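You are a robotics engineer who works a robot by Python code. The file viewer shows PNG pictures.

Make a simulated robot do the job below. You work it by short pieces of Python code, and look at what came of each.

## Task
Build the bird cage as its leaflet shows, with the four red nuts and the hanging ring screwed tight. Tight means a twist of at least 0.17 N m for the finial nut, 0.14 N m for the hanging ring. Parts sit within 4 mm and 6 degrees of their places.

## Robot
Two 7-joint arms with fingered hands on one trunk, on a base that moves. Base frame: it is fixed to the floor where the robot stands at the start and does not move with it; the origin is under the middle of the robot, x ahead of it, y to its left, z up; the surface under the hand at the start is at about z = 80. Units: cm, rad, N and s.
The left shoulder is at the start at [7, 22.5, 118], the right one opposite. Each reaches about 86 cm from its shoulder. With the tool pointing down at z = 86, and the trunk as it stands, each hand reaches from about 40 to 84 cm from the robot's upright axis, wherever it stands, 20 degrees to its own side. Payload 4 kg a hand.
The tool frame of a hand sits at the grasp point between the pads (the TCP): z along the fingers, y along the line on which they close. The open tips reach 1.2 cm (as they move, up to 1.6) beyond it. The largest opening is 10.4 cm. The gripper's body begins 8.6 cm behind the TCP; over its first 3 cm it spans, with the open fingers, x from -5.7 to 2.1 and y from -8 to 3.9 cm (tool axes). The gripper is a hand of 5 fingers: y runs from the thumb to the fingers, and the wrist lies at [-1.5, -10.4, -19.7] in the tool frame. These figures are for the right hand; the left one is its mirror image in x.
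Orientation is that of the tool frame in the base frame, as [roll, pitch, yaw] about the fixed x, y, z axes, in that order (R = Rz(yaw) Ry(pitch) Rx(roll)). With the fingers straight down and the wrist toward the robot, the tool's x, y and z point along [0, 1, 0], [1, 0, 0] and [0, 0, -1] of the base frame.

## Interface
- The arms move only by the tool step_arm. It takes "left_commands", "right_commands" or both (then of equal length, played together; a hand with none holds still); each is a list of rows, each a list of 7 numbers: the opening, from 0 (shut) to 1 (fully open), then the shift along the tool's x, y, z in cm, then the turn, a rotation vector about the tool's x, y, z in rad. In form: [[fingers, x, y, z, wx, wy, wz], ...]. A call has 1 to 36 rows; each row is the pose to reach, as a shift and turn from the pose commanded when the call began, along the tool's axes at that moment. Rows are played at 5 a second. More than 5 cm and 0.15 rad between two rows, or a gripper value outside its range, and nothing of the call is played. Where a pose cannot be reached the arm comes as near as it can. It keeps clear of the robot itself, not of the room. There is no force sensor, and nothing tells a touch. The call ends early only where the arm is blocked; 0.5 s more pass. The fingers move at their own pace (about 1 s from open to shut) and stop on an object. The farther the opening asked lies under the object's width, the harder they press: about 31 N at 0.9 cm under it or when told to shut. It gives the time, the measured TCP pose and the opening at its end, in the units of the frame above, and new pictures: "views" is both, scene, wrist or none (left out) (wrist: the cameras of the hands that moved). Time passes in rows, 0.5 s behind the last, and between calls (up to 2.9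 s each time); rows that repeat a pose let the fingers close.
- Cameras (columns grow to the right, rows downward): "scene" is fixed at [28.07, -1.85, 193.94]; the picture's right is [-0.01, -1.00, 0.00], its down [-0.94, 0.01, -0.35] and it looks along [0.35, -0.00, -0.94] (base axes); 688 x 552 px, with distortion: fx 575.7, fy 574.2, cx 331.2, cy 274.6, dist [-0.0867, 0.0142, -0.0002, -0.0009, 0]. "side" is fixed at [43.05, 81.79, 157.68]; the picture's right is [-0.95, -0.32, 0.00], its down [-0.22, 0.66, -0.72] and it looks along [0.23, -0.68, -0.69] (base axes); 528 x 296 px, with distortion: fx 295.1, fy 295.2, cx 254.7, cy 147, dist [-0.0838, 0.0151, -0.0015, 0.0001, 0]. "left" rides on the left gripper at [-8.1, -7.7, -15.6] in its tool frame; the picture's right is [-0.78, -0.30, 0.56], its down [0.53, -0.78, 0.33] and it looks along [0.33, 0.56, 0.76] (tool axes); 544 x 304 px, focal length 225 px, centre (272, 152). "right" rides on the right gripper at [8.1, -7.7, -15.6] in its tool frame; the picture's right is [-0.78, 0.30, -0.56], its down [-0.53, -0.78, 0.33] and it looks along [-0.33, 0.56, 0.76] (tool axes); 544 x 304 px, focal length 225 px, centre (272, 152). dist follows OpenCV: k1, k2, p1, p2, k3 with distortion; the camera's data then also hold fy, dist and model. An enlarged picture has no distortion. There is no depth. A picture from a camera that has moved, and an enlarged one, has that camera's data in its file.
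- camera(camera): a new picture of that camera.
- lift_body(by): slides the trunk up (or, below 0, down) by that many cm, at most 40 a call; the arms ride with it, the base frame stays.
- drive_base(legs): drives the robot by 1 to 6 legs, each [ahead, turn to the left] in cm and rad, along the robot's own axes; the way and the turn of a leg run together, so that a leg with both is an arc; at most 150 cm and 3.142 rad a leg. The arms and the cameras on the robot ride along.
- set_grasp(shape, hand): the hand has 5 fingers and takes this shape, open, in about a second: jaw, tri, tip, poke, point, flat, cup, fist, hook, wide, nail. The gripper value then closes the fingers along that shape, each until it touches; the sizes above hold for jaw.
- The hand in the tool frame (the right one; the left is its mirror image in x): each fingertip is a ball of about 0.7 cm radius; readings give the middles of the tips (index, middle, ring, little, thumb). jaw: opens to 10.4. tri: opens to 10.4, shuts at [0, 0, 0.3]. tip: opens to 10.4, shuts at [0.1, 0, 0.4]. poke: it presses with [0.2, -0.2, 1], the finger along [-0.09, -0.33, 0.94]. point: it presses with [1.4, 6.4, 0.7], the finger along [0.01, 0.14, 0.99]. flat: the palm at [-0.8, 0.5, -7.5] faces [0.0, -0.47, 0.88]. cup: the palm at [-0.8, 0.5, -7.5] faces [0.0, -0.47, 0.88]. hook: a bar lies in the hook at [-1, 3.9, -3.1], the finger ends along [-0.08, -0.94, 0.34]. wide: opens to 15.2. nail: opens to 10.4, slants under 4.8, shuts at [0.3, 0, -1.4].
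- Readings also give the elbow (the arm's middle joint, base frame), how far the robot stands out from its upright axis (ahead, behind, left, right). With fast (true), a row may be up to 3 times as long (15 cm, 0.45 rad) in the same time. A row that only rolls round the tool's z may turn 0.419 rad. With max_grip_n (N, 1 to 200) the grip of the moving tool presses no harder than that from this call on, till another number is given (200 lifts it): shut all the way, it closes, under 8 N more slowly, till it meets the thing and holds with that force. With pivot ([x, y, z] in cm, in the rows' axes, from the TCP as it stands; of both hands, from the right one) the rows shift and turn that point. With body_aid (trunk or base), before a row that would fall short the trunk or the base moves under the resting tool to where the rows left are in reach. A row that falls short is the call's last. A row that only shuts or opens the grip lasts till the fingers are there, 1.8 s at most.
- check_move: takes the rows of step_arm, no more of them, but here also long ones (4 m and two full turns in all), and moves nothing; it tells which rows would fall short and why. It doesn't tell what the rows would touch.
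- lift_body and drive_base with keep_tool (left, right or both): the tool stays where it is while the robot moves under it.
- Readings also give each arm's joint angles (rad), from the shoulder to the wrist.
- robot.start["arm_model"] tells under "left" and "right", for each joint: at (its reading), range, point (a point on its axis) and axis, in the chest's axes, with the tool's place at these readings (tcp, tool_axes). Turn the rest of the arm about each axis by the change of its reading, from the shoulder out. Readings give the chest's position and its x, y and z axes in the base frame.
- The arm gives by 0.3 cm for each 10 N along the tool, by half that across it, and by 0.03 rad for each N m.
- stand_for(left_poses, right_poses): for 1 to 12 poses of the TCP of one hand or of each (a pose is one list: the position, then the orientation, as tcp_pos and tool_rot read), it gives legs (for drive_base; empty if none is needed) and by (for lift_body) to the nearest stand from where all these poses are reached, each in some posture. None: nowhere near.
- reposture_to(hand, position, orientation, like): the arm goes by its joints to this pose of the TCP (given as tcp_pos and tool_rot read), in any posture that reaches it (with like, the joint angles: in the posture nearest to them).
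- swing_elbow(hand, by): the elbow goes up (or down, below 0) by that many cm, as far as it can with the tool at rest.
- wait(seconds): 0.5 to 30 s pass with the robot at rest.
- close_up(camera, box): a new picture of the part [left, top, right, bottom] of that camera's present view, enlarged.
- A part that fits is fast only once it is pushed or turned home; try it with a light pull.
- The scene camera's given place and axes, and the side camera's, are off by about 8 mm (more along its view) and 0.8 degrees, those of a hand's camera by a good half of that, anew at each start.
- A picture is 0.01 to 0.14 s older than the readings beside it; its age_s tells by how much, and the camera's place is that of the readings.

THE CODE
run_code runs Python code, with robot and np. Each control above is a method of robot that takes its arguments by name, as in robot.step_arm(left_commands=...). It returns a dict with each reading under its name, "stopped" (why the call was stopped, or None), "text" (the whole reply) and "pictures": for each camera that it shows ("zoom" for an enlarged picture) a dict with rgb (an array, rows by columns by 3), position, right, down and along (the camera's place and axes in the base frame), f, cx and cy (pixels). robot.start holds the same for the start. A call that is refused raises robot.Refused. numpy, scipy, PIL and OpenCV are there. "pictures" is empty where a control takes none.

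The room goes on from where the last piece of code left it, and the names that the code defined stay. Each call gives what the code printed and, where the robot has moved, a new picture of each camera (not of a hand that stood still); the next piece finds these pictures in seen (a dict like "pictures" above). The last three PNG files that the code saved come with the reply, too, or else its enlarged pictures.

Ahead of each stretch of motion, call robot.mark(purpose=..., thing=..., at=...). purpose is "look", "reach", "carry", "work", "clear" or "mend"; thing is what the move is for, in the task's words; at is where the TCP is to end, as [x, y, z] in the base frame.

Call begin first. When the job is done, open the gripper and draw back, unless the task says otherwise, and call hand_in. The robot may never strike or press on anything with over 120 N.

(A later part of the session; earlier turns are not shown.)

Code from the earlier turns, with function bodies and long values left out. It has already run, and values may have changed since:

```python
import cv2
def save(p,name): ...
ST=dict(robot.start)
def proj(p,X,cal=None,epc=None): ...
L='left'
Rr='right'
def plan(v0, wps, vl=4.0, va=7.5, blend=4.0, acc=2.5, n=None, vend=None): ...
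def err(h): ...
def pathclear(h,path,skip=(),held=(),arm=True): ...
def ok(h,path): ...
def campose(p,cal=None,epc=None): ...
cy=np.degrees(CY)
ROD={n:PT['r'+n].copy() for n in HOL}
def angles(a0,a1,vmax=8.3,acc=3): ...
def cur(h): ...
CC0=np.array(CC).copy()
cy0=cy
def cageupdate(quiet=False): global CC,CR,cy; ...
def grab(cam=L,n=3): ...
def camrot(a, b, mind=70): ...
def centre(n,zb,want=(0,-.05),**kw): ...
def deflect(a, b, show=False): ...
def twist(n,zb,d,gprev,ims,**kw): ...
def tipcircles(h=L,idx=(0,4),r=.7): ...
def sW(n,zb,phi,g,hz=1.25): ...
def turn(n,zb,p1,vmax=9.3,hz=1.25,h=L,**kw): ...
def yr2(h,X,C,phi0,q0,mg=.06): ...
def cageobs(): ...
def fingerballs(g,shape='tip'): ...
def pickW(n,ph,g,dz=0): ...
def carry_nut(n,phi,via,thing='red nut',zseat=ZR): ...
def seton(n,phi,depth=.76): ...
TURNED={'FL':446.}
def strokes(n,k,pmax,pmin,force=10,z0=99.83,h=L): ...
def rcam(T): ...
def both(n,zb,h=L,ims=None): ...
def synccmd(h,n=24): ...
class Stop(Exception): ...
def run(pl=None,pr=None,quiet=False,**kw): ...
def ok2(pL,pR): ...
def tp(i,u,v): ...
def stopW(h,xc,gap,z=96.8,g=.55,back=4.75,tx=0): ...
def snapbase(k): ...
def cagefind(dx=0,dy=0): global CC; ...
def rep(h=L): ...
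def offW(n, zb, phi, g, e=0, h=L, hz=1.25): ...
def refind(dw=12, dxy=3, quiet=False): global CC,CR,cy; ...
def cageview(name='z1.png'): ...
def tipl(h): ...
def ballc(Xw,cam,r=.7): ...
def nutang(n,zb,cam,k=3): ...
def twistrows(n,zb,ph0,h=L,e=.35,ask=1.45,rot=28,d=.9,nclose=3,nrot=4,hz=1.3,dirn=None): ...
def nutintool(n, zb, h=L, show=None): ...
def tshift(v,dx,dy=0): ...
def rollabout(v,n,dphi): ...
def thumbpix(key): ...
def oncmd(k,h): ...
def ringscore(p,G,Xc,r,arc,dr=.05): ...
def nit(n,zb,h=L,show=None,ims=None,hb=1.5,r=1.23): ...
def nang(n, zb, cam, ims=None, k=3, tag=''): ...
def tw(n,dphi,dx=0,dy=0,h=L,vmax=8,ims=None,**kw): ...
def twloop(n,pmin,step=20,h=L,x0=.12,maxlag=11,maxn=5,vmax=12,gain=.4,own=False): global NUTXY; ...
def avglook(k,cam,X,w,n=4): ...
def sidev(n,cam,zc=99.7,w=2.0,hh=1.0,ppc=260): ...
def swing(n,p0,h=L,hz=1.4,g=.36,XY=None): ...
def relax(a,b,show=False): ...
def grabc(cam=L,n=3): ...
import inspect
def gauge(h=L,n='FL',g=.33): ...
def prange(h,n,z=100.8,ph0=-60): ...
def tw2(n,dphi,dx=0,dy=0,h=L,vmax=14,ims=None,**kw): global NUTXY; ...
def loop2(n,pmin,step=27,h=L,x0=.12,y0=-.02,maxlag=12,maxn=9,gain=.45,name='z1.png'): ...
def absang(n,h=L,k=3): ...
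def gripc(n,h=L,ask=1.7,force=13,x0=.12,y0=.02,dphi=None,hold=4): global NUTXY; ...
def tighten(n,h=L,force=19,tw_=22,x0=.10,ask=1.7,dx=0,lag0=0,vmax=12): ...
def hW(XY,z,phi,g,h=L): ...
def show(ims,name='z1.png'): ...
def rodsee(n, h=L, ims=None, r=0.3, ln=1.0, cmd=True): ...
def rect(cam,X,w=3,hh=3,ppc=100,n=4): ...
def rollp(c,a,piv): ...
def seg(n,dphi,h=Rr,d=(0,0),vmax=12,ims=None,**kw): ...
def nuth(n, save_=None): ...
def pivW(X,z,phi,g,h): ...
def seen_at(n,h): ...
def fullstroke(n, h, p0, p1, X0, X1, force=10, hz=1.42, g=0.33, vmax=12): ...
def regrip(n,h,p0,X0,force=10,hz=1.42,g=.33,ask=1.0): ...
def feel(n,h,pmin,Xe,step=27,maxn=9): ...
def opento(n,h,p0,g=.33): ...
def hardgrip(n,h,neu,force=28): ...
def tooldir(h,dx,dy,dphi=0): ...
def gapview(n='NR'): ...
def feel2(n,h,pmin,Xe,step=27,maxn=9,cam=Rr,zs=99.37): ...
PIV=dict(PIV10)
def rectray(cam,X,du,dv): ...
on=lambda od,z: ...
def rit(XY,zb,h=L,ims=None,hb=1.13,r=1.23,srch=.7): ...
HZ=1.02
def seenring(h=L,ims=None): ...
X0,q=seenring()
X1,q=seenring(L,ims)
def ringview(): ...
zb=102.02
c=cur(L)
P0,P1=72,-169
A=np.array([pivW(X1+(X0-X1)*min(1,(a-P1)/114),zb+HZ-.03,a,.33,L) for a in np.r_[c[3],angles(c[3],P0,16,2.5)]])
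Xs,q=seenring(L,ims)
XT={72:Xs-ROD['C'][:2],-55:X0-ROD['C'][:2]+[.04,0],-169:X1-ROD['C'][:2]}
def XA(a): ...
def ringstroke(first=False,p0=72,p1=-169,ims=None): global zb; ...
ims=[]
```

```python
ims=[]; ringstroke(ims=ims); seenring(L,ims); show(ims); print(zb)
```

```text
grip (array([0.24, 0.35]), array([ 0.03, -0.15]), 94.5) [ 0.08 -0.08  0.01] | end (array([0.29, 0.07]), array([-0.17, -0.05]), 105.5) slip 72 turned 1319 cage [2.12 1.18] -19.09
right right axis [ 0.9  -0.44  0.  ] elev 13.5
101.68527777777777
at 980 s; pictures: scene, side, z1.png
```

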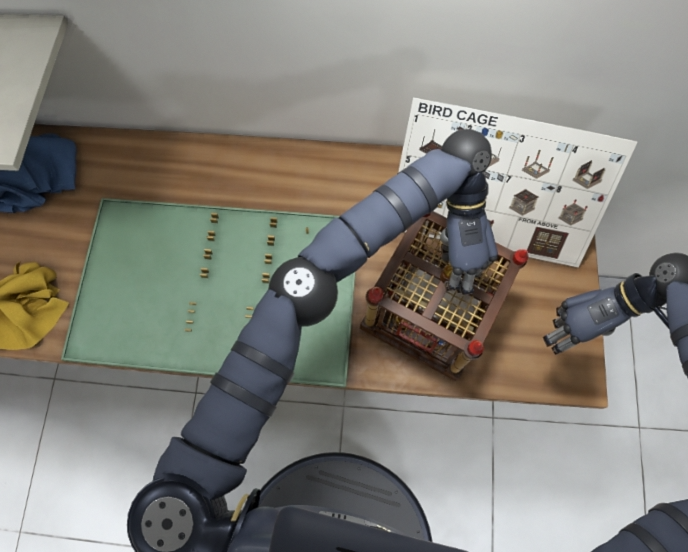

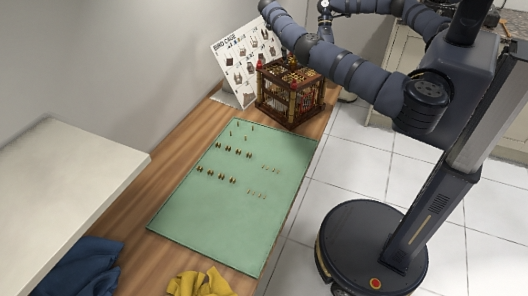

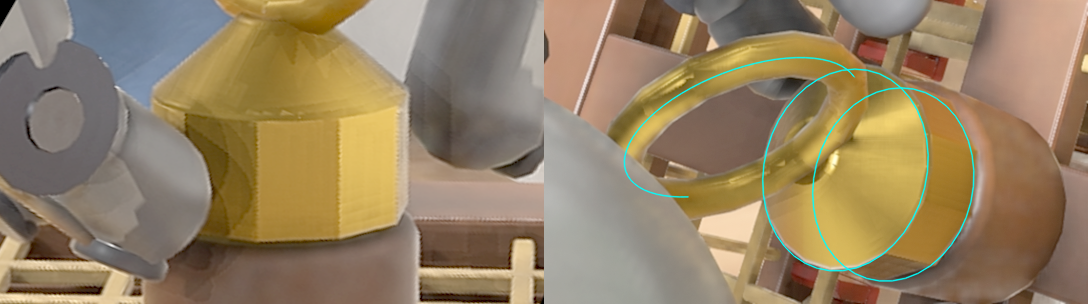

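```python
src=inspect.getsource(rit).replace("srch=.7):","srch=.7,near=None):").replace("A=np.arange(0,180,2.);","A=np.arange(0,180,2.) if near is None else np.arange(near[0],near[1],2.);"); exec(src)
zb=101.69; c=cur(L); z=zb+.98; A=np.array([pivW(XA(a),z,a,.33,L) for a in np.r_[c[3],angles(c[3],40,16,2.5)]])
if ok(L,A): run(A,quiet=True)
ims=[]; q=rit(ROD['C'],zb,L,ims,r=1.26,srch=.45,near=(90,122)); print('free',q); d=q[0]-[.17,.2]; v=tshift(cur(L),*d); w=v.copy(); w[6]=1/10.4
run(([v] if np.abs(d).max()>.2 else [])+[w]*4,max_grip_n=24); cageupdate(); q=rit(ROD['C'],zb,L,ims,r=1.26,srch=.45,near=(90,122)); print('gripped',q,ST['left_fingertips']); ims.append(ringview()); show(ims)
```

```text
free (array([0.17, 0.04]), array([-0.11, -0.03]), 107.0)
left t=984.9 tcp [ 62.85 -22.19 102.61  39.89  -0.21   0.11] err [ 0.09 -0.01 -0.06  0.22 -0.08 -0.11] open 2.22 elbow [52.76, 3.25, 125.72] q [1.84, -0.113, -1.789, 1.236, 1.415, -1.861, 2.253] chest z 117.76
cage step [ 0.01  0.   -0.04] total [2.13 1.18] -19.13 score 4.0
gripped (array([0.24, 0.23]), array([-0.1 , -0.02]), 107.5) [[-0.91, 1.5, 0.34], [0.88, 2.0, 0.32], [2.48, -0.65, -5.95], [3.59, -0.78, -6.59], [-0.02, -1.52, 0.22]]
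right right axis [ 0.9  -0.44  0.  ] elev 13.5
at 985 s; pictures: scene, left, side, z1.png
```

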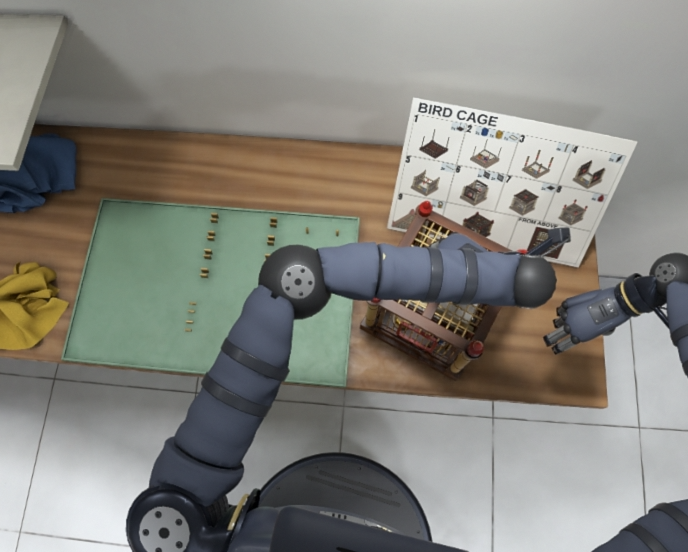

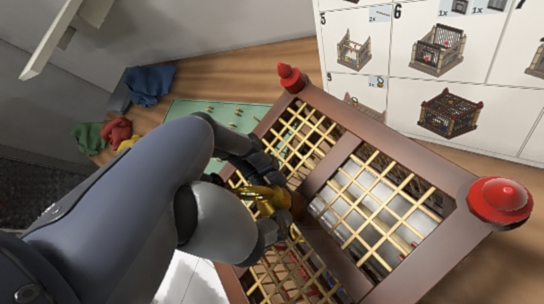

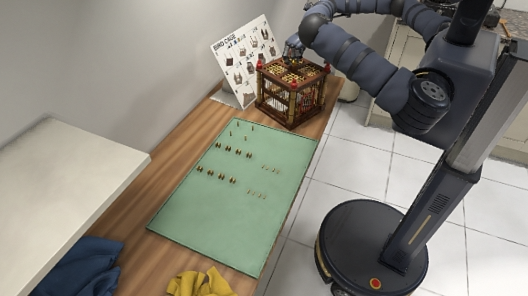

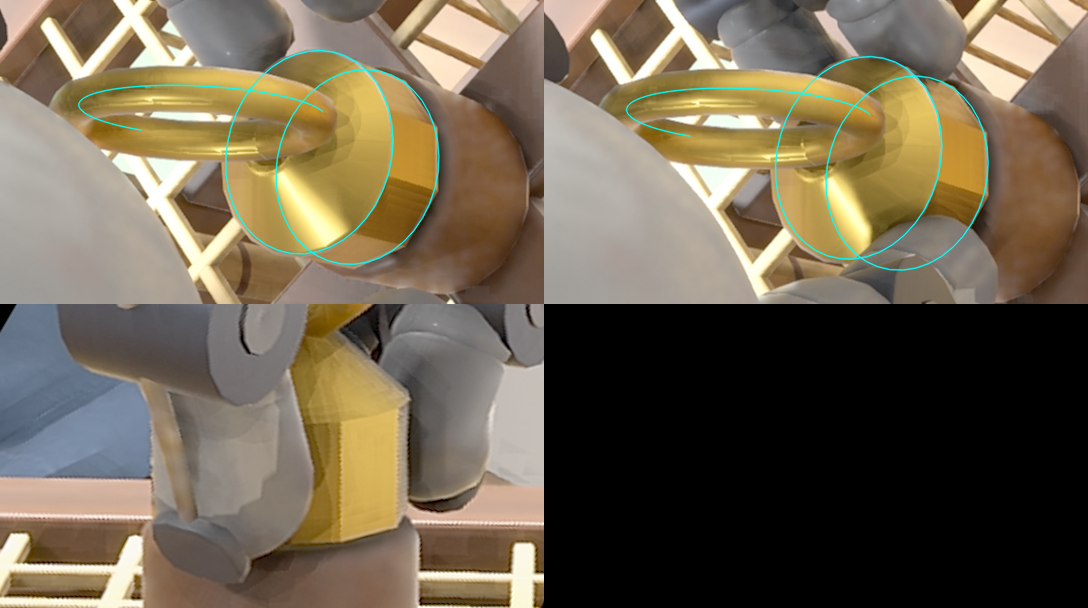

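```python
PIV10=dict(PIV); PIV[L]=(.13,.23); loop=q[2]
def rseg(dphi,ims,dx=0):
    global loop
    c=cur(L); A=angles(0,dphi,14,2); p=np.array([rollp(c,a,PIV[L])+np.r_[XA(c[3]+a)-XA(c[3])+tooldir(L,dx,0)*a/dphi,0,0,0,0,0] for a in A]); c0=ROD['C'].copy(); y0=cy
    if not ok(L,p): raise Stop('reach')
    run(p,quiet=True); cageupdate(True); q=rit(ROD['C'],zb,L,ims,r=1.26,srch=.45,near=(loop+dphi-6,loop+6)); adv=loop-q[2]; loop=q[2]; f=ST['left_fingertips']
    print('phi %.0f'%cur(L)[3],q,'advance %.1f of %d'%(adv,-dphi),'tips',f[0],f[1],f[4],'err',err(L).round(2),'cage',(CC-CC0)[:2].round(2),round(cy-cy0,2)); return adv,q,np.linalg.norm(ROD['C']-c0)+abs(cy-y0)*.25
ims=[]
for k in range(6):
    adv,q,mv=rseg(-30,ims)
    if adv<17 or mv>.15 or abs(q[0][0]-.2)>.25 or ST['left_fingertips'][4][0]<-.45: break
show(ims[-4:])
```

```text
phi 10 (array([ 0.64, -0.16]), array([-0.02,  0.13]), 108.0) advance -0.5 of 30 tips [-0.8, 0.62, 0.2] [1.06, 1.49, 0.35] [-0.94, 0.22, -0.31] err [ 0.15 -0.08  0.01 -0.18 -0.3  -0.3 ] cage [2.1  1.57] -18.66
at 986 s; pictures: scene, left, side, z1.png
```

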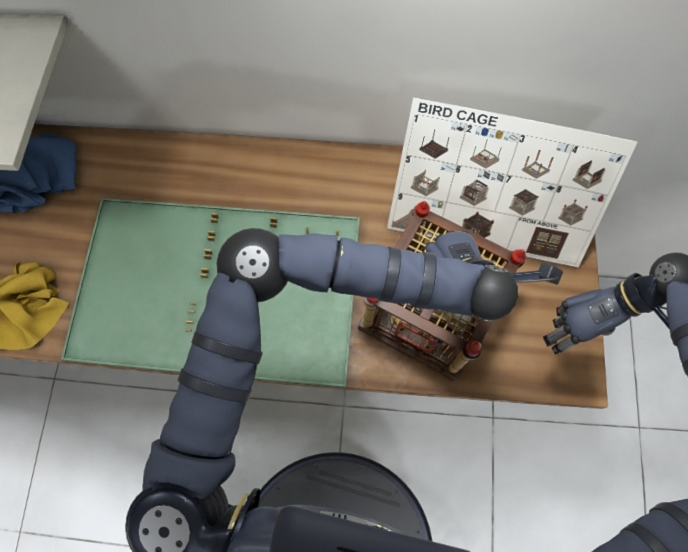

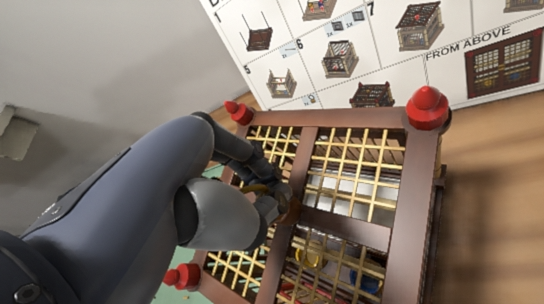

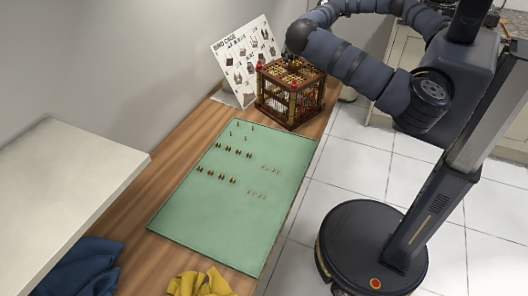

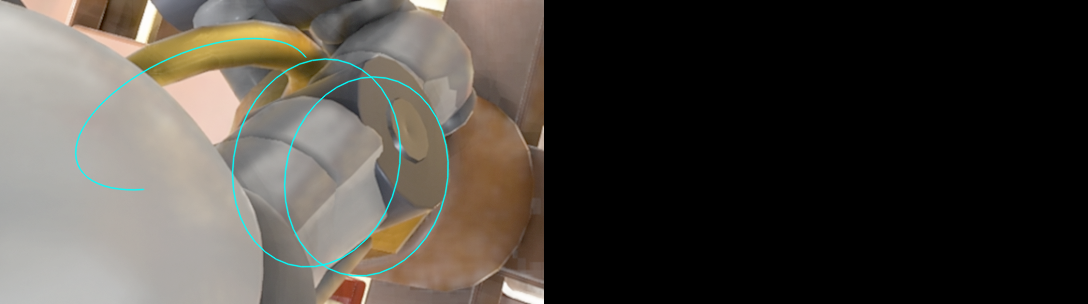

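```python
v=cur(L); v[6]=.38; robot.mark(purpose='mend',thing='hanging ring',at=[float(x) for x in v[:3].round(1)]); run([v]); cageupdate(); ims=[]; print(rit(ROD['C'],zb,L,ims,r=1.26,srch=.6,near=(60,125)),ST['left_fingertips']); show(ims); save(rect(Rr,ROD['C']+[0,0,1.2],3,3.5),'z2.png')
```

```text
left t=987.9 tcp [ 62.61 -22.04 102.62   9.87  -0.15   0.11] err [ 0.    0.03 -0.05  0.14 -0.13 -0.13] open 3.88 elbow [55.03, 8.26, 125.94] q [1.826, 0.059, -1.737, 1.524, 1.223, -1.66, 1.913] chest z 117.99
cage step [-0.01  0.01 -0.03] total [2.1  1.58] -18.69 score 4.1
(array([0.58, 0.25]), array([-0.21, -0.02]), 92.0) [[-0.88, 2.65, 0.38], [0.8, 2.81, 0.34], [2.46, -0.71, -5.57], [3.64, -0.8, -6.26], [0.01, -2.76, 0.23]]
right right axis [ 0.9  -0.44  0.  ] elev 11.0
at 988 s; pictures: scene, left, side, z1.png, z2.png
```

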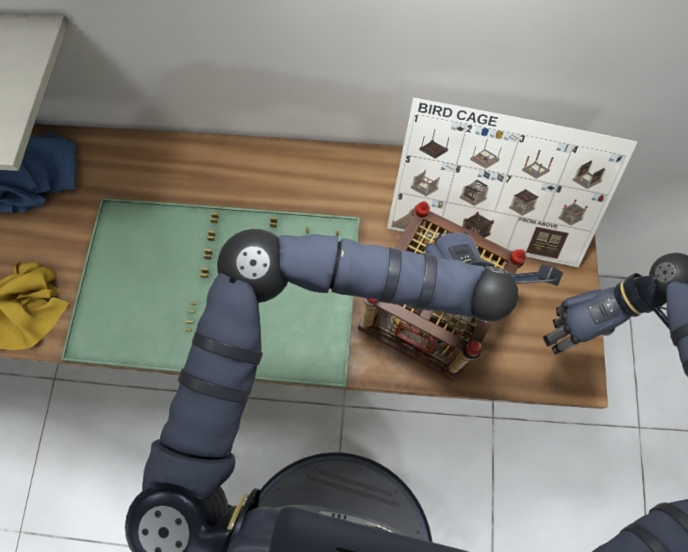

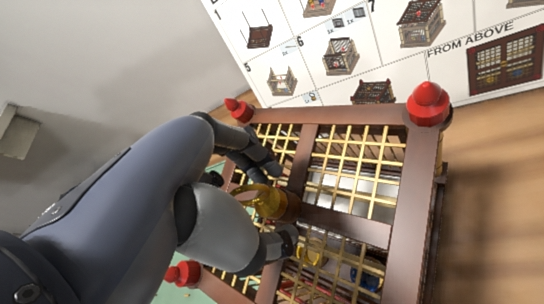

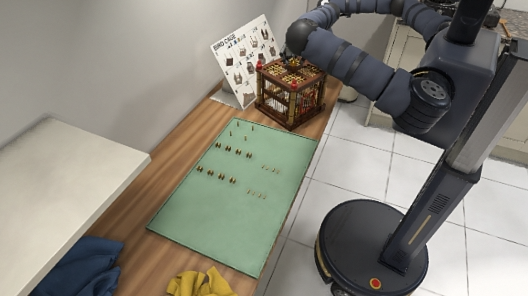

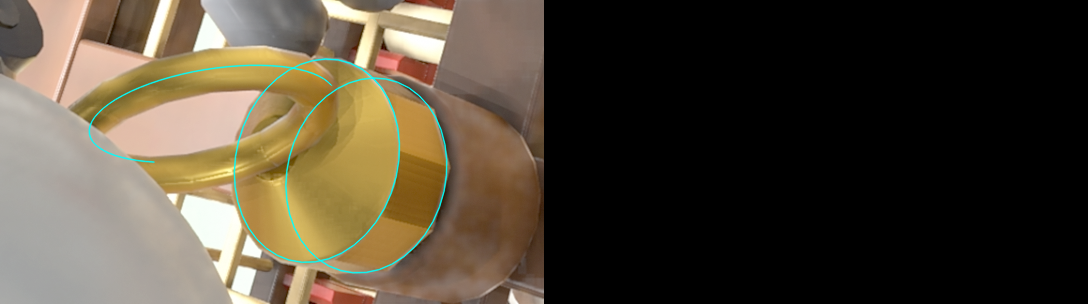

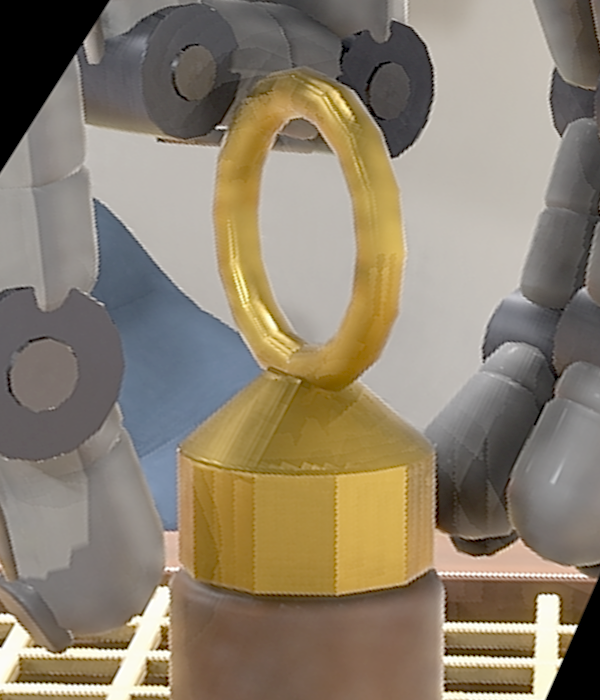

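```python
PIV[L]=PIV10[L]; X,q=seenring(); print(q,X,XA(10)); loop=92.0
PIV[L]=(-.31,.11); z=zb+3.71; c=cur(L); gw=1.6/10.4; dX=X-XA(10)
pL=plan(c,[pivW(XA(0)+dX*.5,z,0,.33,L),pivW(XA(-22)+dX*.5,z,-22,gw,L)],vl=1.4,va=7,blend=1)
robot.mark(purpose='work',thing='hanging ring',at=[float(x) for x in pL[-1,:3].round(1)])
if ok(L,pL): run(pL,max_grip_n=24)
print(ST['left_fingertips']); ims=[]; q=rit(ROD['C'],zb,L,ims,r=1.26,srch=.6,near=(70,110)); print(q); ims.append(rect(L,ROD['C']+[0,0,1.5],4.5,2.5)); show(ims); save(rect(Rr,ROD['C']+[0,0,2.2],3.5,3.5),'z2.png')
```

```text
(array([0.58, 0.25]), array([-0.21, -0.01]), 92.0) [ 62.788 -21.494] [ 62.782 -21.483]
left t=989.9 tcp [ 62.81 -21.04 105.38 -21.99   0.32   0.29] err [ 0.03  0.1  -0.02  0.39  0.19  0.01] open 1.51 elbow [56.04, 14.89, 126.73] q [1.845, 0.265, -1.677, 1.698, 1.194, -1.379, 1.41] chest z 118.11
[[-0.79, 1.17, 0.3], [0.95, 1.1, 0.29], [2.51, -0.68, -5.72], [3.62, -0.79, -6.46], [-0.1, -0.7, 0.16]]
(array([-0.33,  0.1 ]), array([0.04, 0.1 ]), 89.5)
left right axis [ 0.43 -0.9   0.  ] elev 57.7
right right axis [ 0.9  -0.44  0.  ] elev 9.4
at 990 s; pictures: scene, left, side, z1.png, z2.png
```

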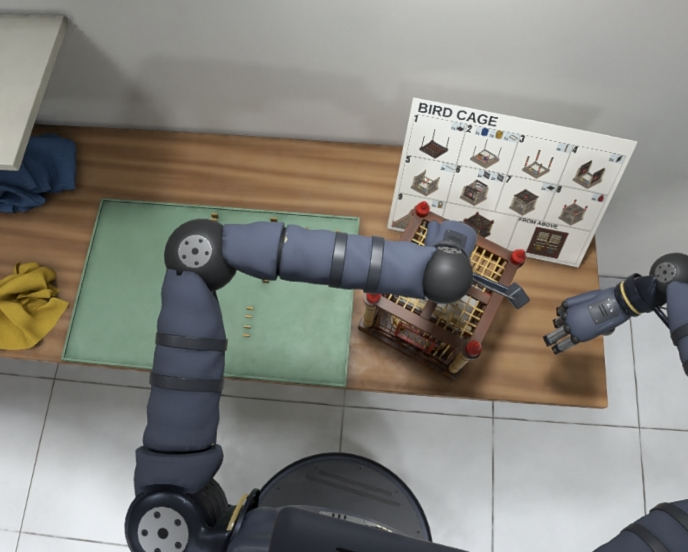

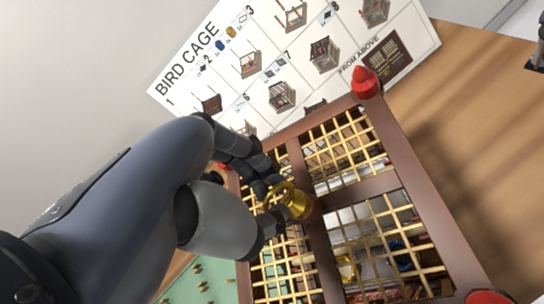

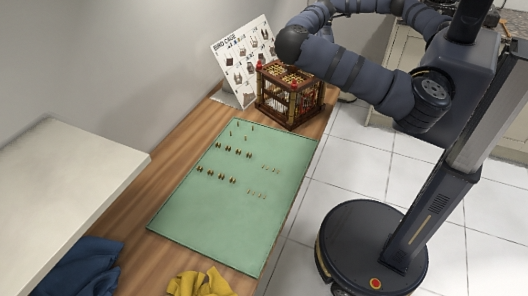

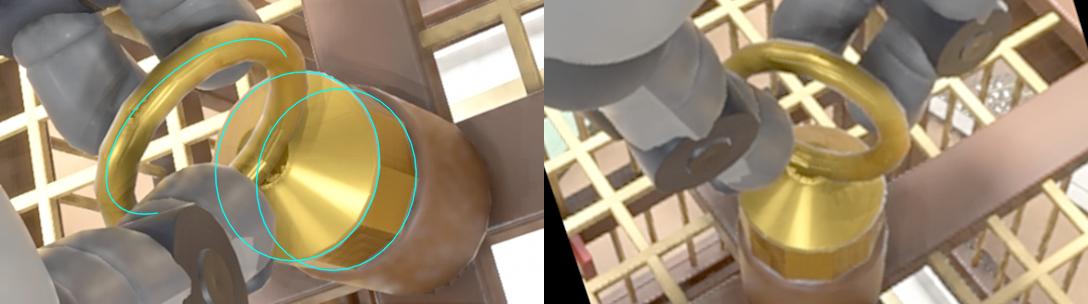

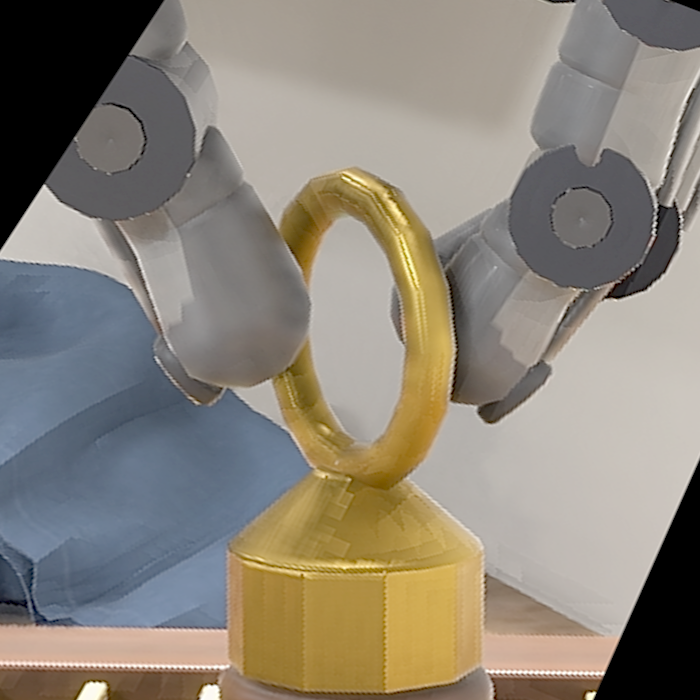

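```python
def loopR():
    # loop's azimuth from its apparent width in the resting right hand camera (top half)
    return rect(Rr,ROD['C']+[0,0,2.2],3.5,3.5)
gw=.225; run(np.array([pivW(XA(a),z,a,gw,L) for a in(-25,-30,-34,-35)])); print(ST['left_fingertips']); ims=[]; q=rit(ROD['C'],zb,L,ims,r=1.26,srch=.6,near=(70,110)); print(q); ims.append(rect(L,ROD['C']+[0,0,1.5],4.5,2.5)); show(ims); save(loopR(),'z2.png')
```

```text
left t=991.0 tcp [ 62.85 -21.09 105.43 -35.17   0.09   0.17] err [ 0.01  0.05  0.03  0.19 -0.02 -0.17] open 2.32 elbow [56.33, 17.04, 126.4] q [1.838, 0.328, -1.669, 1.716, 1.23, -1.237, 1.173] chest z 117.81
[[-0.94, 1.92, 0.44], [0.85, 1.9, 0.43], [2.46, -0.66, -5.53], [3.62, -0.84, -6.22], [-0.04, -2.01, 0.26]]
(array([-0.27,  0.08]), array([ 0.02, -0.03]), 96.5)
left right axis [ 0.23 -0.97  0.  ] elev 57.3
right right axis [ 0.9  -0.44  0.  ] elev 9.4
at 991 s; pictures: scene, left, side, z1.png, z2.png
```

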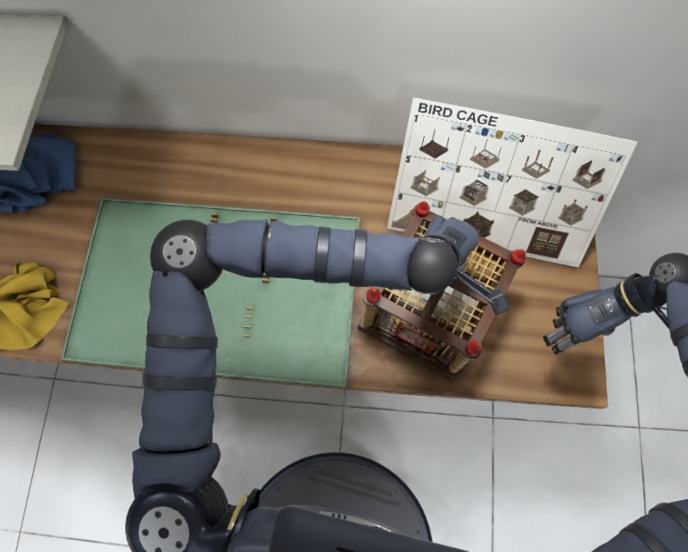

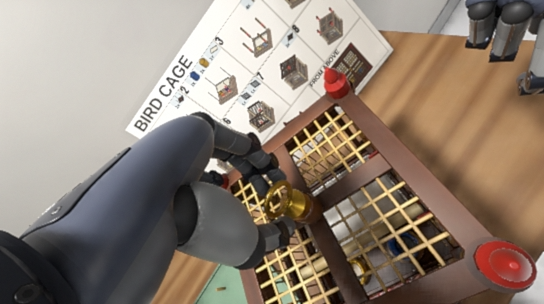

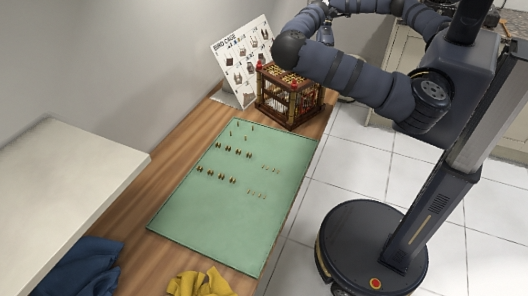

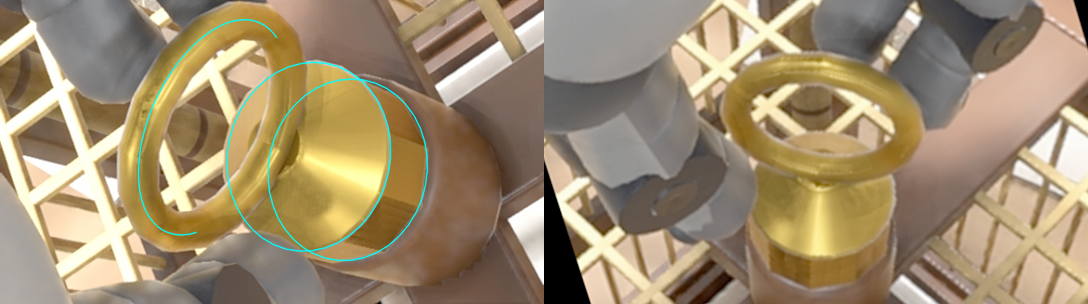

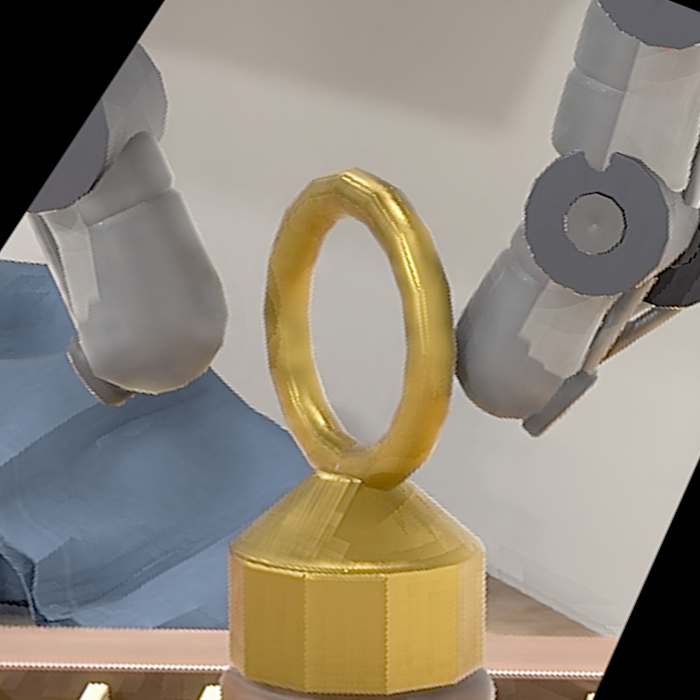

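```python
def ringang():
    X=np.r_[ROD['C'][:2],101.38+.55]; p=avglook('sv',Rr,X,8,4); o=campose(p)[1]; d=(X-o)/np.linalg.norm(X-o); s=np.cross(d,[0,0,1]); s/=np.linalg.norm(s); u=np.cross(s,d)
    a,b=np.meshgrid(np.arange(-1.8,1.8,.01),np.arange(.15,-.3,-.01)); uv=(proj(p,X+a[...,None]*s+b[...,None]*u)-.5).astype('f4'); im=cv2.remap(p['rgb'],uv[...,0],uv[...,1],cv2.INTER_CUBIC).astype('f4').mean(0)
    y=(im[:,0]-im[:,2])/(im.sum(1)+20); i=np.where(y>.5*np.percentile(y,80)+.02)[0]; mid=(i[0]+i[-1])/2; g=np.log(im.sum(1)+20); e=np.abs(np.gradient(cv2.GaussianBlur(g[None],(0,0),1.5)[0])); th=np.degrees(np.arcsin(np.clip((np.arange(len(g))-mid)/131,-1,1))); m_=np.abs(th)<52
    z=(np.minimum(e,.03)[m_]**2*np.exp(10j*np.radians(th[m_]))).sum(); return round(float((np.degrees(np.angle(z))/10+np.degrees(np.arctan2(-d[1],-d[0]))-cy)%36),1),round(float(abs(z)/(np.minimum(e,.03)[m_]**2).sum()),2),i[-1]-i[0]
a0=ringang(); print(a0)
run(np.array([pivW(XA(a),z,a,g,L) for a,g in((-35,.205),(-35,.185),(-35,.168),(-36,.168),(-38,.168))])); print(ST['left_fingertips'],ringang()); ims=[]; q=rit(ROD['C'],zb,L,ims,r=1.26,srch=.6,near=(70,110)); print(q); ims.append(rect(L,ROD['C']+[0,0,1.5],4.5,2.5)); show(ims); save(loopR(),'z2.png')
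```

```text
(35.6, 0.88, np.int64(254))
left t=992.5 tcp [ 63.01 -21.16 105.39 -37.8    0.15   0.34] err [ 0.15 -0.01 -0.01  0.36 -0.09  0.2 ] open 1.86 elbow [55.97, 17.34, 125.83] q [1.831, 0.34, -1.662, 1.712, 1.243, -1.211, 1.114] chest z 117.81
[[-0.93, 1.54, 0.4], [0.88, 1.5, 0.26], [2.5, -0.75, -5.7], [3.58, -0.83, -6.34], [0.03, -1.64, 0.18]] (21.7, 0.91, np.int64(246))
(array([-0.34,  0.08]), array([ 0.09, -0.01]), 77.5)
left right axis [ 0.17 -0.99  0.  ] elev 57.6
right right axis [ 0.9  -0.44  0.  ] elev 9.4
at 992 s; pictures: scene, left, side, z1.png, z2.png
```

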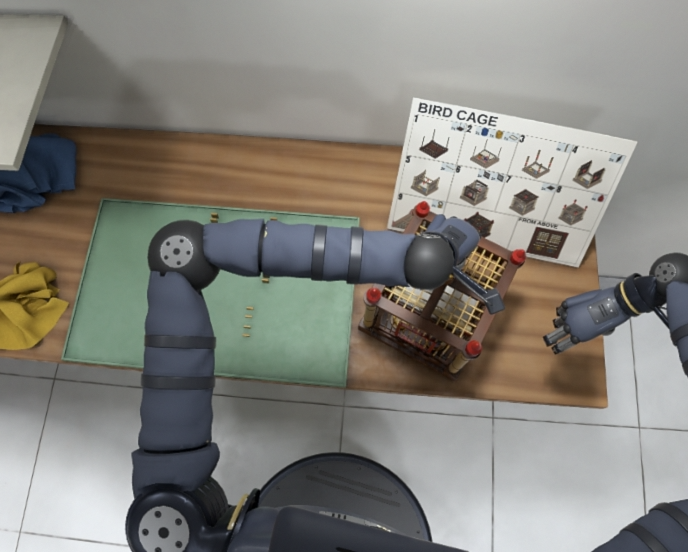

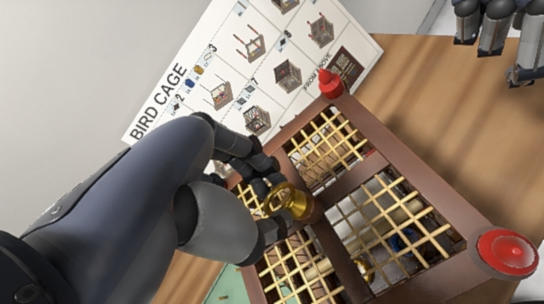

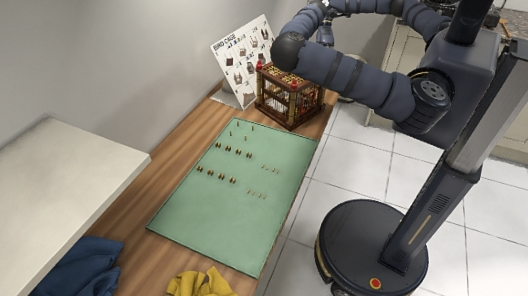

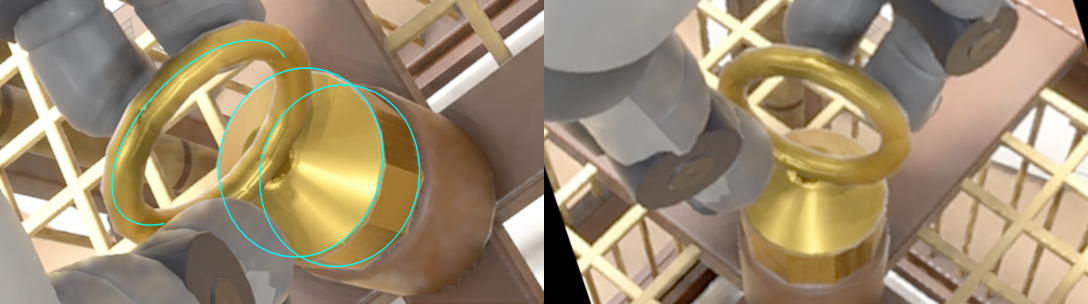

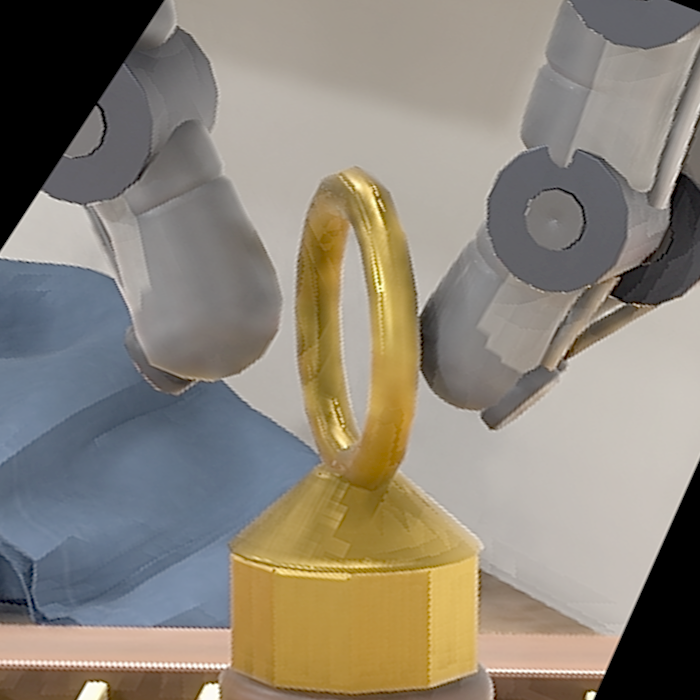

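```python
gw=.168; loop=79.; prev=ringang()[0]; OFFW=np.zeros(2); tot=14
def wing(dphi,ims,shift=0):
    global loop,prev,OFFW,tot
    c=cur(L); A=angles(0,dphi,10,1.5); nrm=np.array([np.sin(np.radians(loop)),-np.cos(np.radians(loop))]); c0=ROD['C'].copy(); y0=cy
    p=np.array([rollp(c,a,PIV[L])+np.r_[XA(c[3]+a)-XA(c[3])+nrm*shift*a/dphi,0,0,0,0,0] for a in A])
    if not ok(L,p): raise Stop('reach')
    run(p,quiet=True); cageupdate(True); a=ringang(); adv=(prev-a[0]+5)%36-5; prev=a[0]; loop-=adv; tot+=adv; f=ST['left_fingertips']; q=rit(ROD['C'],zb,L,None,r=1.26,srch=.7,near=(loop-10,loop+10))
    print('phi %.0f'%cur(L)[3],'advance %.1f of %d'%(adv,-dphi),a,'total %.0f'%tot,'own',q,'tips',f[0],f[4],'err',err(L).round(2),'cage',(CC-CC0)[:2].round(2),round(cy-cy0,2))
    ims+=[rect(L,ROD['C']+[0,0,1.8],4.5,2.5),rect(Rr,ROD['C']+[0,0,1.6],5.4,3)]; return adv,np.linalg.norm(ROD['C']-c0)+abs(cy-y0)*.25
ims=[]; adv,mv=wing(-18,ims,shift=.08)
if adv>8 and mv<.1: adv,mv=wing(-15,ims)
show(ims)
```

```text
phi -56 advance 0.7 of 18 (21.0, 0.87, np.int64(246)) total 15 own (array([-0.37, -0.02]), array([ 0.01, -0.05]), 76.8) tips [-0.89, 1.64, 0.39] [-0.01, -1.7, 0.4] err [ 0.06 -0.04  0.03 -0.03 -0.23  0.03] cage [2.07 1.58] -18.73
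left right axis [-0.14 -0.99  0.  ] elev 57.2
right right axis [ 0.9  -0.44  0.  ] elev 10.3
at 993 s; pictures: scene, left, side, z1.png
```

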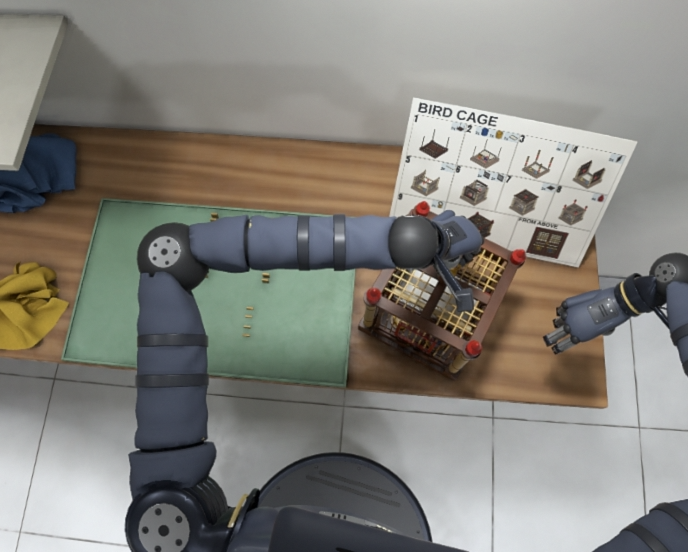

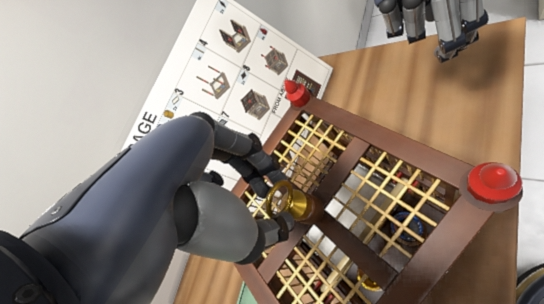

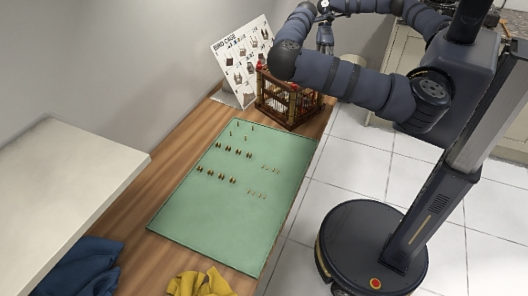

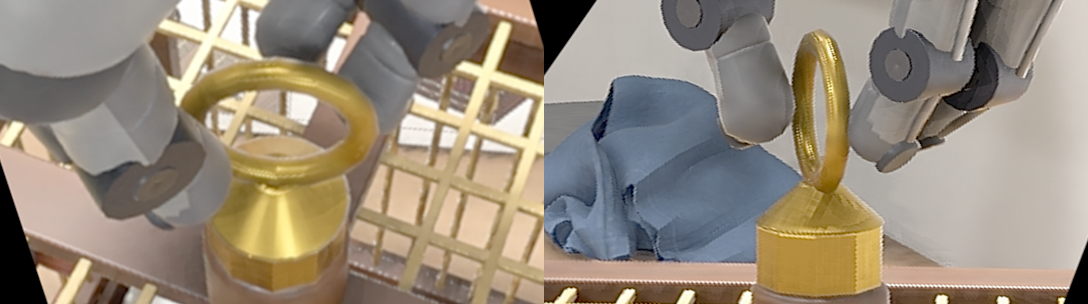

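```python
ims=[]; adv,mv=wing(-14,ims)
if adv>7 and mv<.1: adv,mv=wing(-15,ims)
show(ims)
```

```text
phi -70 advance 14.9 of 14 (6.1, 0.93, np.int64(252)) total 30 own (array([-0.44, -0.08]), array([0.02, 0.07]), 63.4) tips [-0.89, 1.63, 0.53] [-0.04, -1.84, 0.28] err [ 0.11  0.04 -0.08  0.08 -0.28  0.11] cage [2.07 1.58] -18.75
left right axis [-0.37 -0.93  0.  ] elev 57.3
right right axis [ 0.9  -0.44  0.  ] elev 10.3
phi -85 advance 18.6 of 15 (23.5, 0.91, np.int64(246)) total 48 own (array([-0.39, -0.05]), array([0.01, 0.09]), 45.3) tips [-0.84, 1.61, 0.37] [-0.01, -1.75, 0.24] err [ 0.05 -0.08 -0.03  0.04 -0.11 -0.07] cage [2.07 1.58] -18.73
left right axis [-0.61 -0.79  0.  ] elev 57.9
right right axis [ 0.9  -0.44  0.  ] elev 10.5
at 996 s; pictures: scene, left, side, z1.png
```

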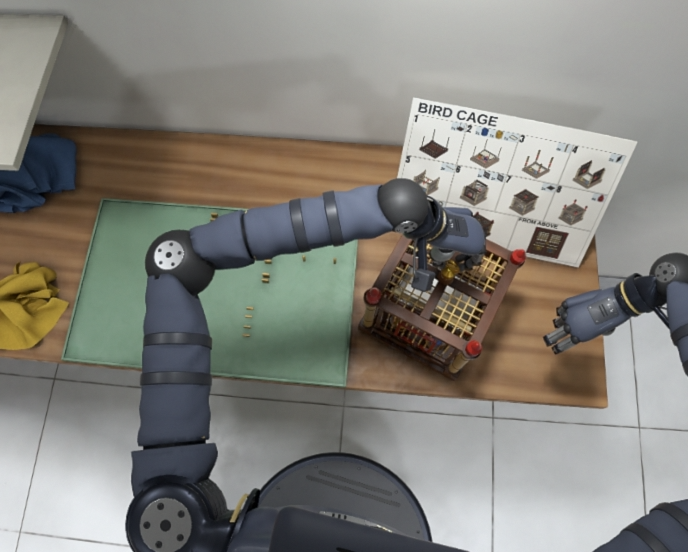

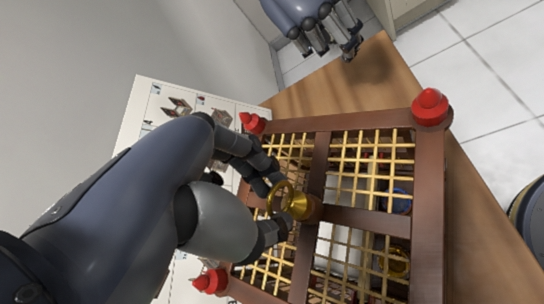

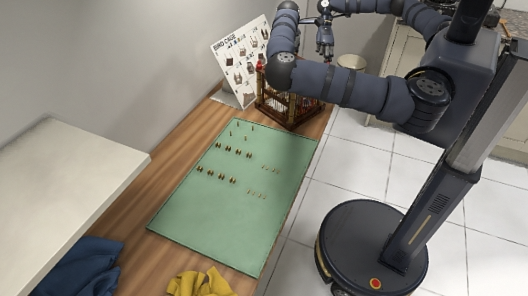

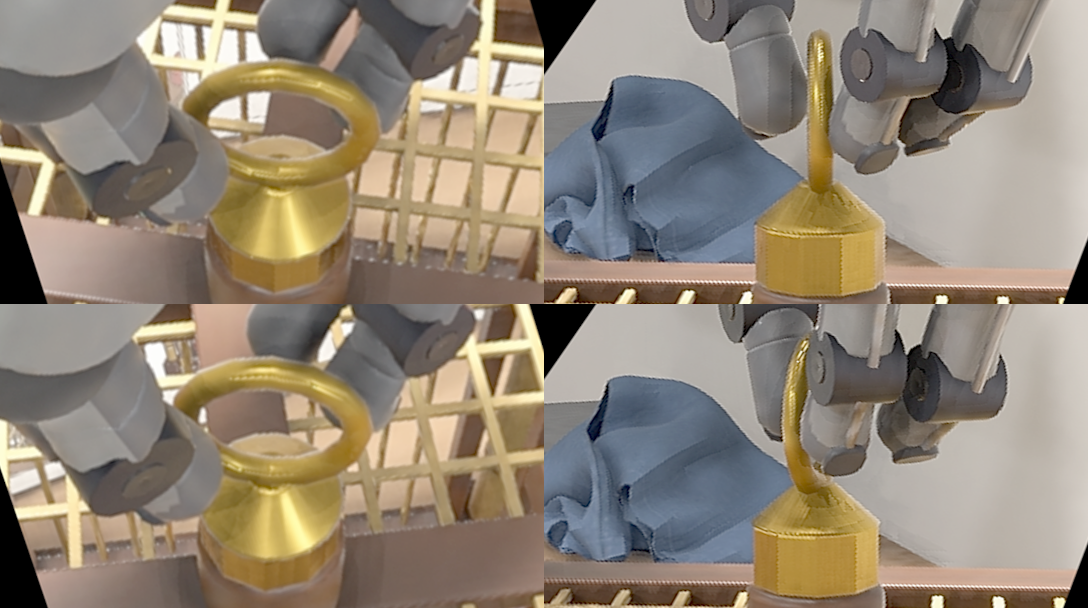

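```python
ims=[]
while cur(L)[3]-20>=-169:
    adv,mv=wing(-20,ims)
    if adv<14 or mv>.1: break
show(ims[-4:])
```

```text
phi -105 advance 19.8 of 20 (3.7, 0.9, np.int64(253)) total 68 own (array([-0.3,  0. ]), array([-0.07, -0.01]), 25.5) tips [-0.84, 1.61, 0.37] [0.07, -1.62, 0.33] err [ 0.02 -0.15 -0.09 -0.09 -0.21 -0.24] cage [2.07 1.59] -18.74
left right axis [-0.84 -0.54  0.  ] elev 57.2
right right axis [ 0.9  -0.44  0.  ] elev 10.2
phi -125 advance 19.9 of 20 (19.8, 0.93, np.int64(246)) total 88 own (array([-0.36,  0.  ]), array([-0.06, -0.01]), 4.1) tips [-0.84, 1.61, 0.37] [-0.01, -1.7, 0.3] err [ 0.1  -0.05 -0.06  0.04 -0.1   0.16] cage [2.07 1.59] -18.74
left right axis [-0.98 -0.21  0.  ] elev 57.4
right right axis [ 0.9  -0.44  0.  ] elev 10.2
phi -145 advance 20.6 of 20 (35.2, 0.89, np.int64(253)) total 108 own (array([-0.36,  0.08]), array([-0.07, -0.01]), -15.0) tips [-0.76, 1.56, 0.39] [-0.01, -1.7, 0.3] err [-0.19 -0.05 -0.09 -0.11 -0.04 -0.12] cage [2.07 1.59] -18.71
left right axis [-0.99  0.15  0.  ] elev 57.5
right right axis [ 0.9  -0.44  0.  ] elev 10.2
phi -165 advance 20.4 of 20 (14.8, 0.93, np.int64(243)) total 129 own (array([-0.33,  0.08]), array([-0.07,  0.01]), -38.9) tips [-0.85, 1.45, 0.4] [-0.01, -1.7, 0.3] err [-0.13 -0.06 -0.1   0.12  0.42  0.17] cage [2.07 1.6 ] -18.71
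left right axis [-0.88  0.47  0.  ] elev 57.4
right right axis [ 0.9  -0.44  0.  ] elev 10.1
at 1000 s; pictures: scene, left, side, z1.png
```

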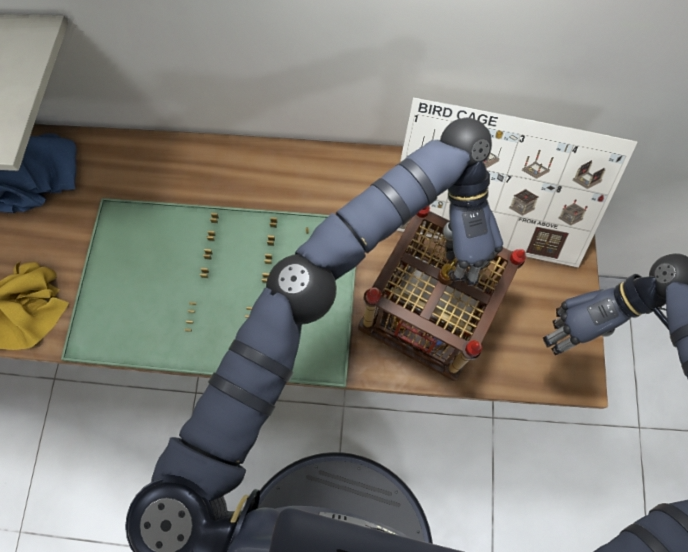

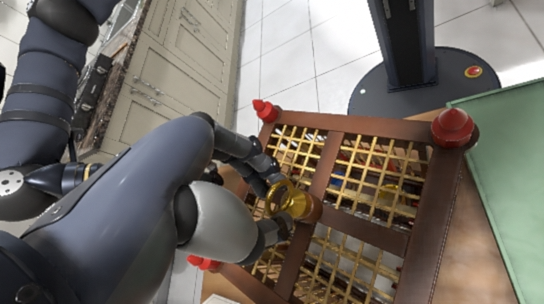

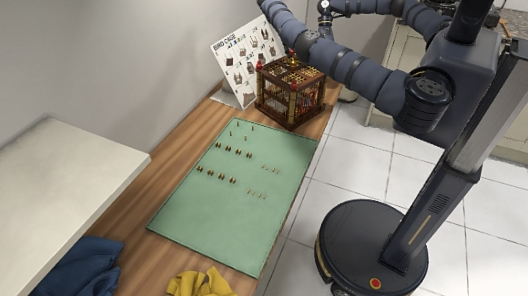

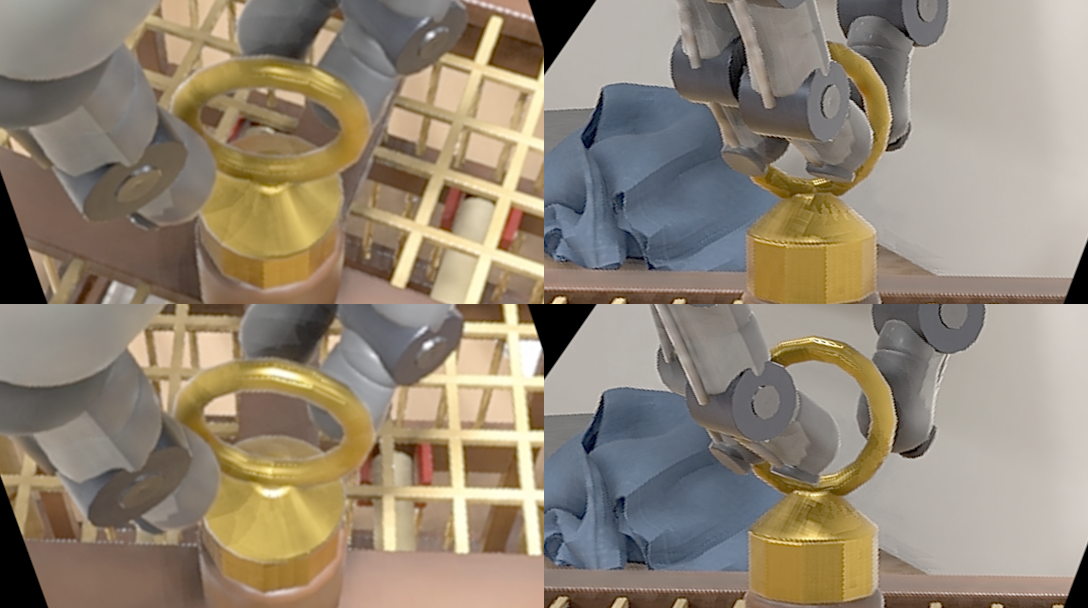

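```python
c=cur(L); z=c[2]-.04; o=c.copy(); o[6]=.36
A=np.array([o]+[pivW(XA(a),z,a,.36,L) for a in angles(c[3],26,16,2.5)][:-3]); a_=A[-1,3]
A=np.vstack([A]+[pivW(XA(a),z,a,g,L) for a,g in zip(angles(c[3],26,16,2.5)[-3:],(.32,.27,.225))]+[pivW(XA(26),z,26,g,L) for g in(.195,.168)])
if ok(L,A): run(A)
a=ringang(); print(a,prev,ST['left_fingertips']); adv=(prev-a[0]+5)%36-5; prev=a[0]; loop=loop-adv+180; tot+=adv; print(rit(ROD['C'],zb,L,None,r=1.26,srch=.7,near=(loop-10,loop+10)),loop)
ims=[]; adv,mv=wing(-24,ims); show(ims)
```

```text
left t=1004.6 tcp [ 62.56 -21.25 105.36  25.97  -0.21   0.  ] err [ 0.02 -0.    0.    0.09 -0.19 -0.03] open 1.66 elbow [51.57, 6.04, 131.84] q [2.021, -0.04, -1.906, 1.412, 1.524, -1.658, 2.11] chest z 117.79
(14.4, 0.93, np.int64(244)) 14.8 [[-0.91, 1.53, 0.4], [0.95, 1.57, 0.44], [2.48, -0.64, -5.47], [3.58, -0.79, -6.19], [-0.04, -1.63, 0.31]]
(array([-0.37,  0.1 ]), array([-0.  , -0.07]), 142.7) 143.7
lattice weak 2.060961961746216
phi 2 advance 2.0 of 24 (12.4, 0.96, np.int64(243)) total 131 own (array([-0.47, -0.  ]), array([0.04, 0.05]), 140.7) tips [-0.87, 1.74, 0.44] [0.01, -1.8, 0.31] err [ 0.18  0.02 -0.09  0.35 -0.19  0.02] cage [2.07 1.6 ] -18.71
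left right axis [ 0.76 -0.65  0.  ] elev 56.5
right right axis [ 0.9  -0.44  0.  ] elev 10.3
at 1006 s; pictures: scene, left, side, z1.png
```

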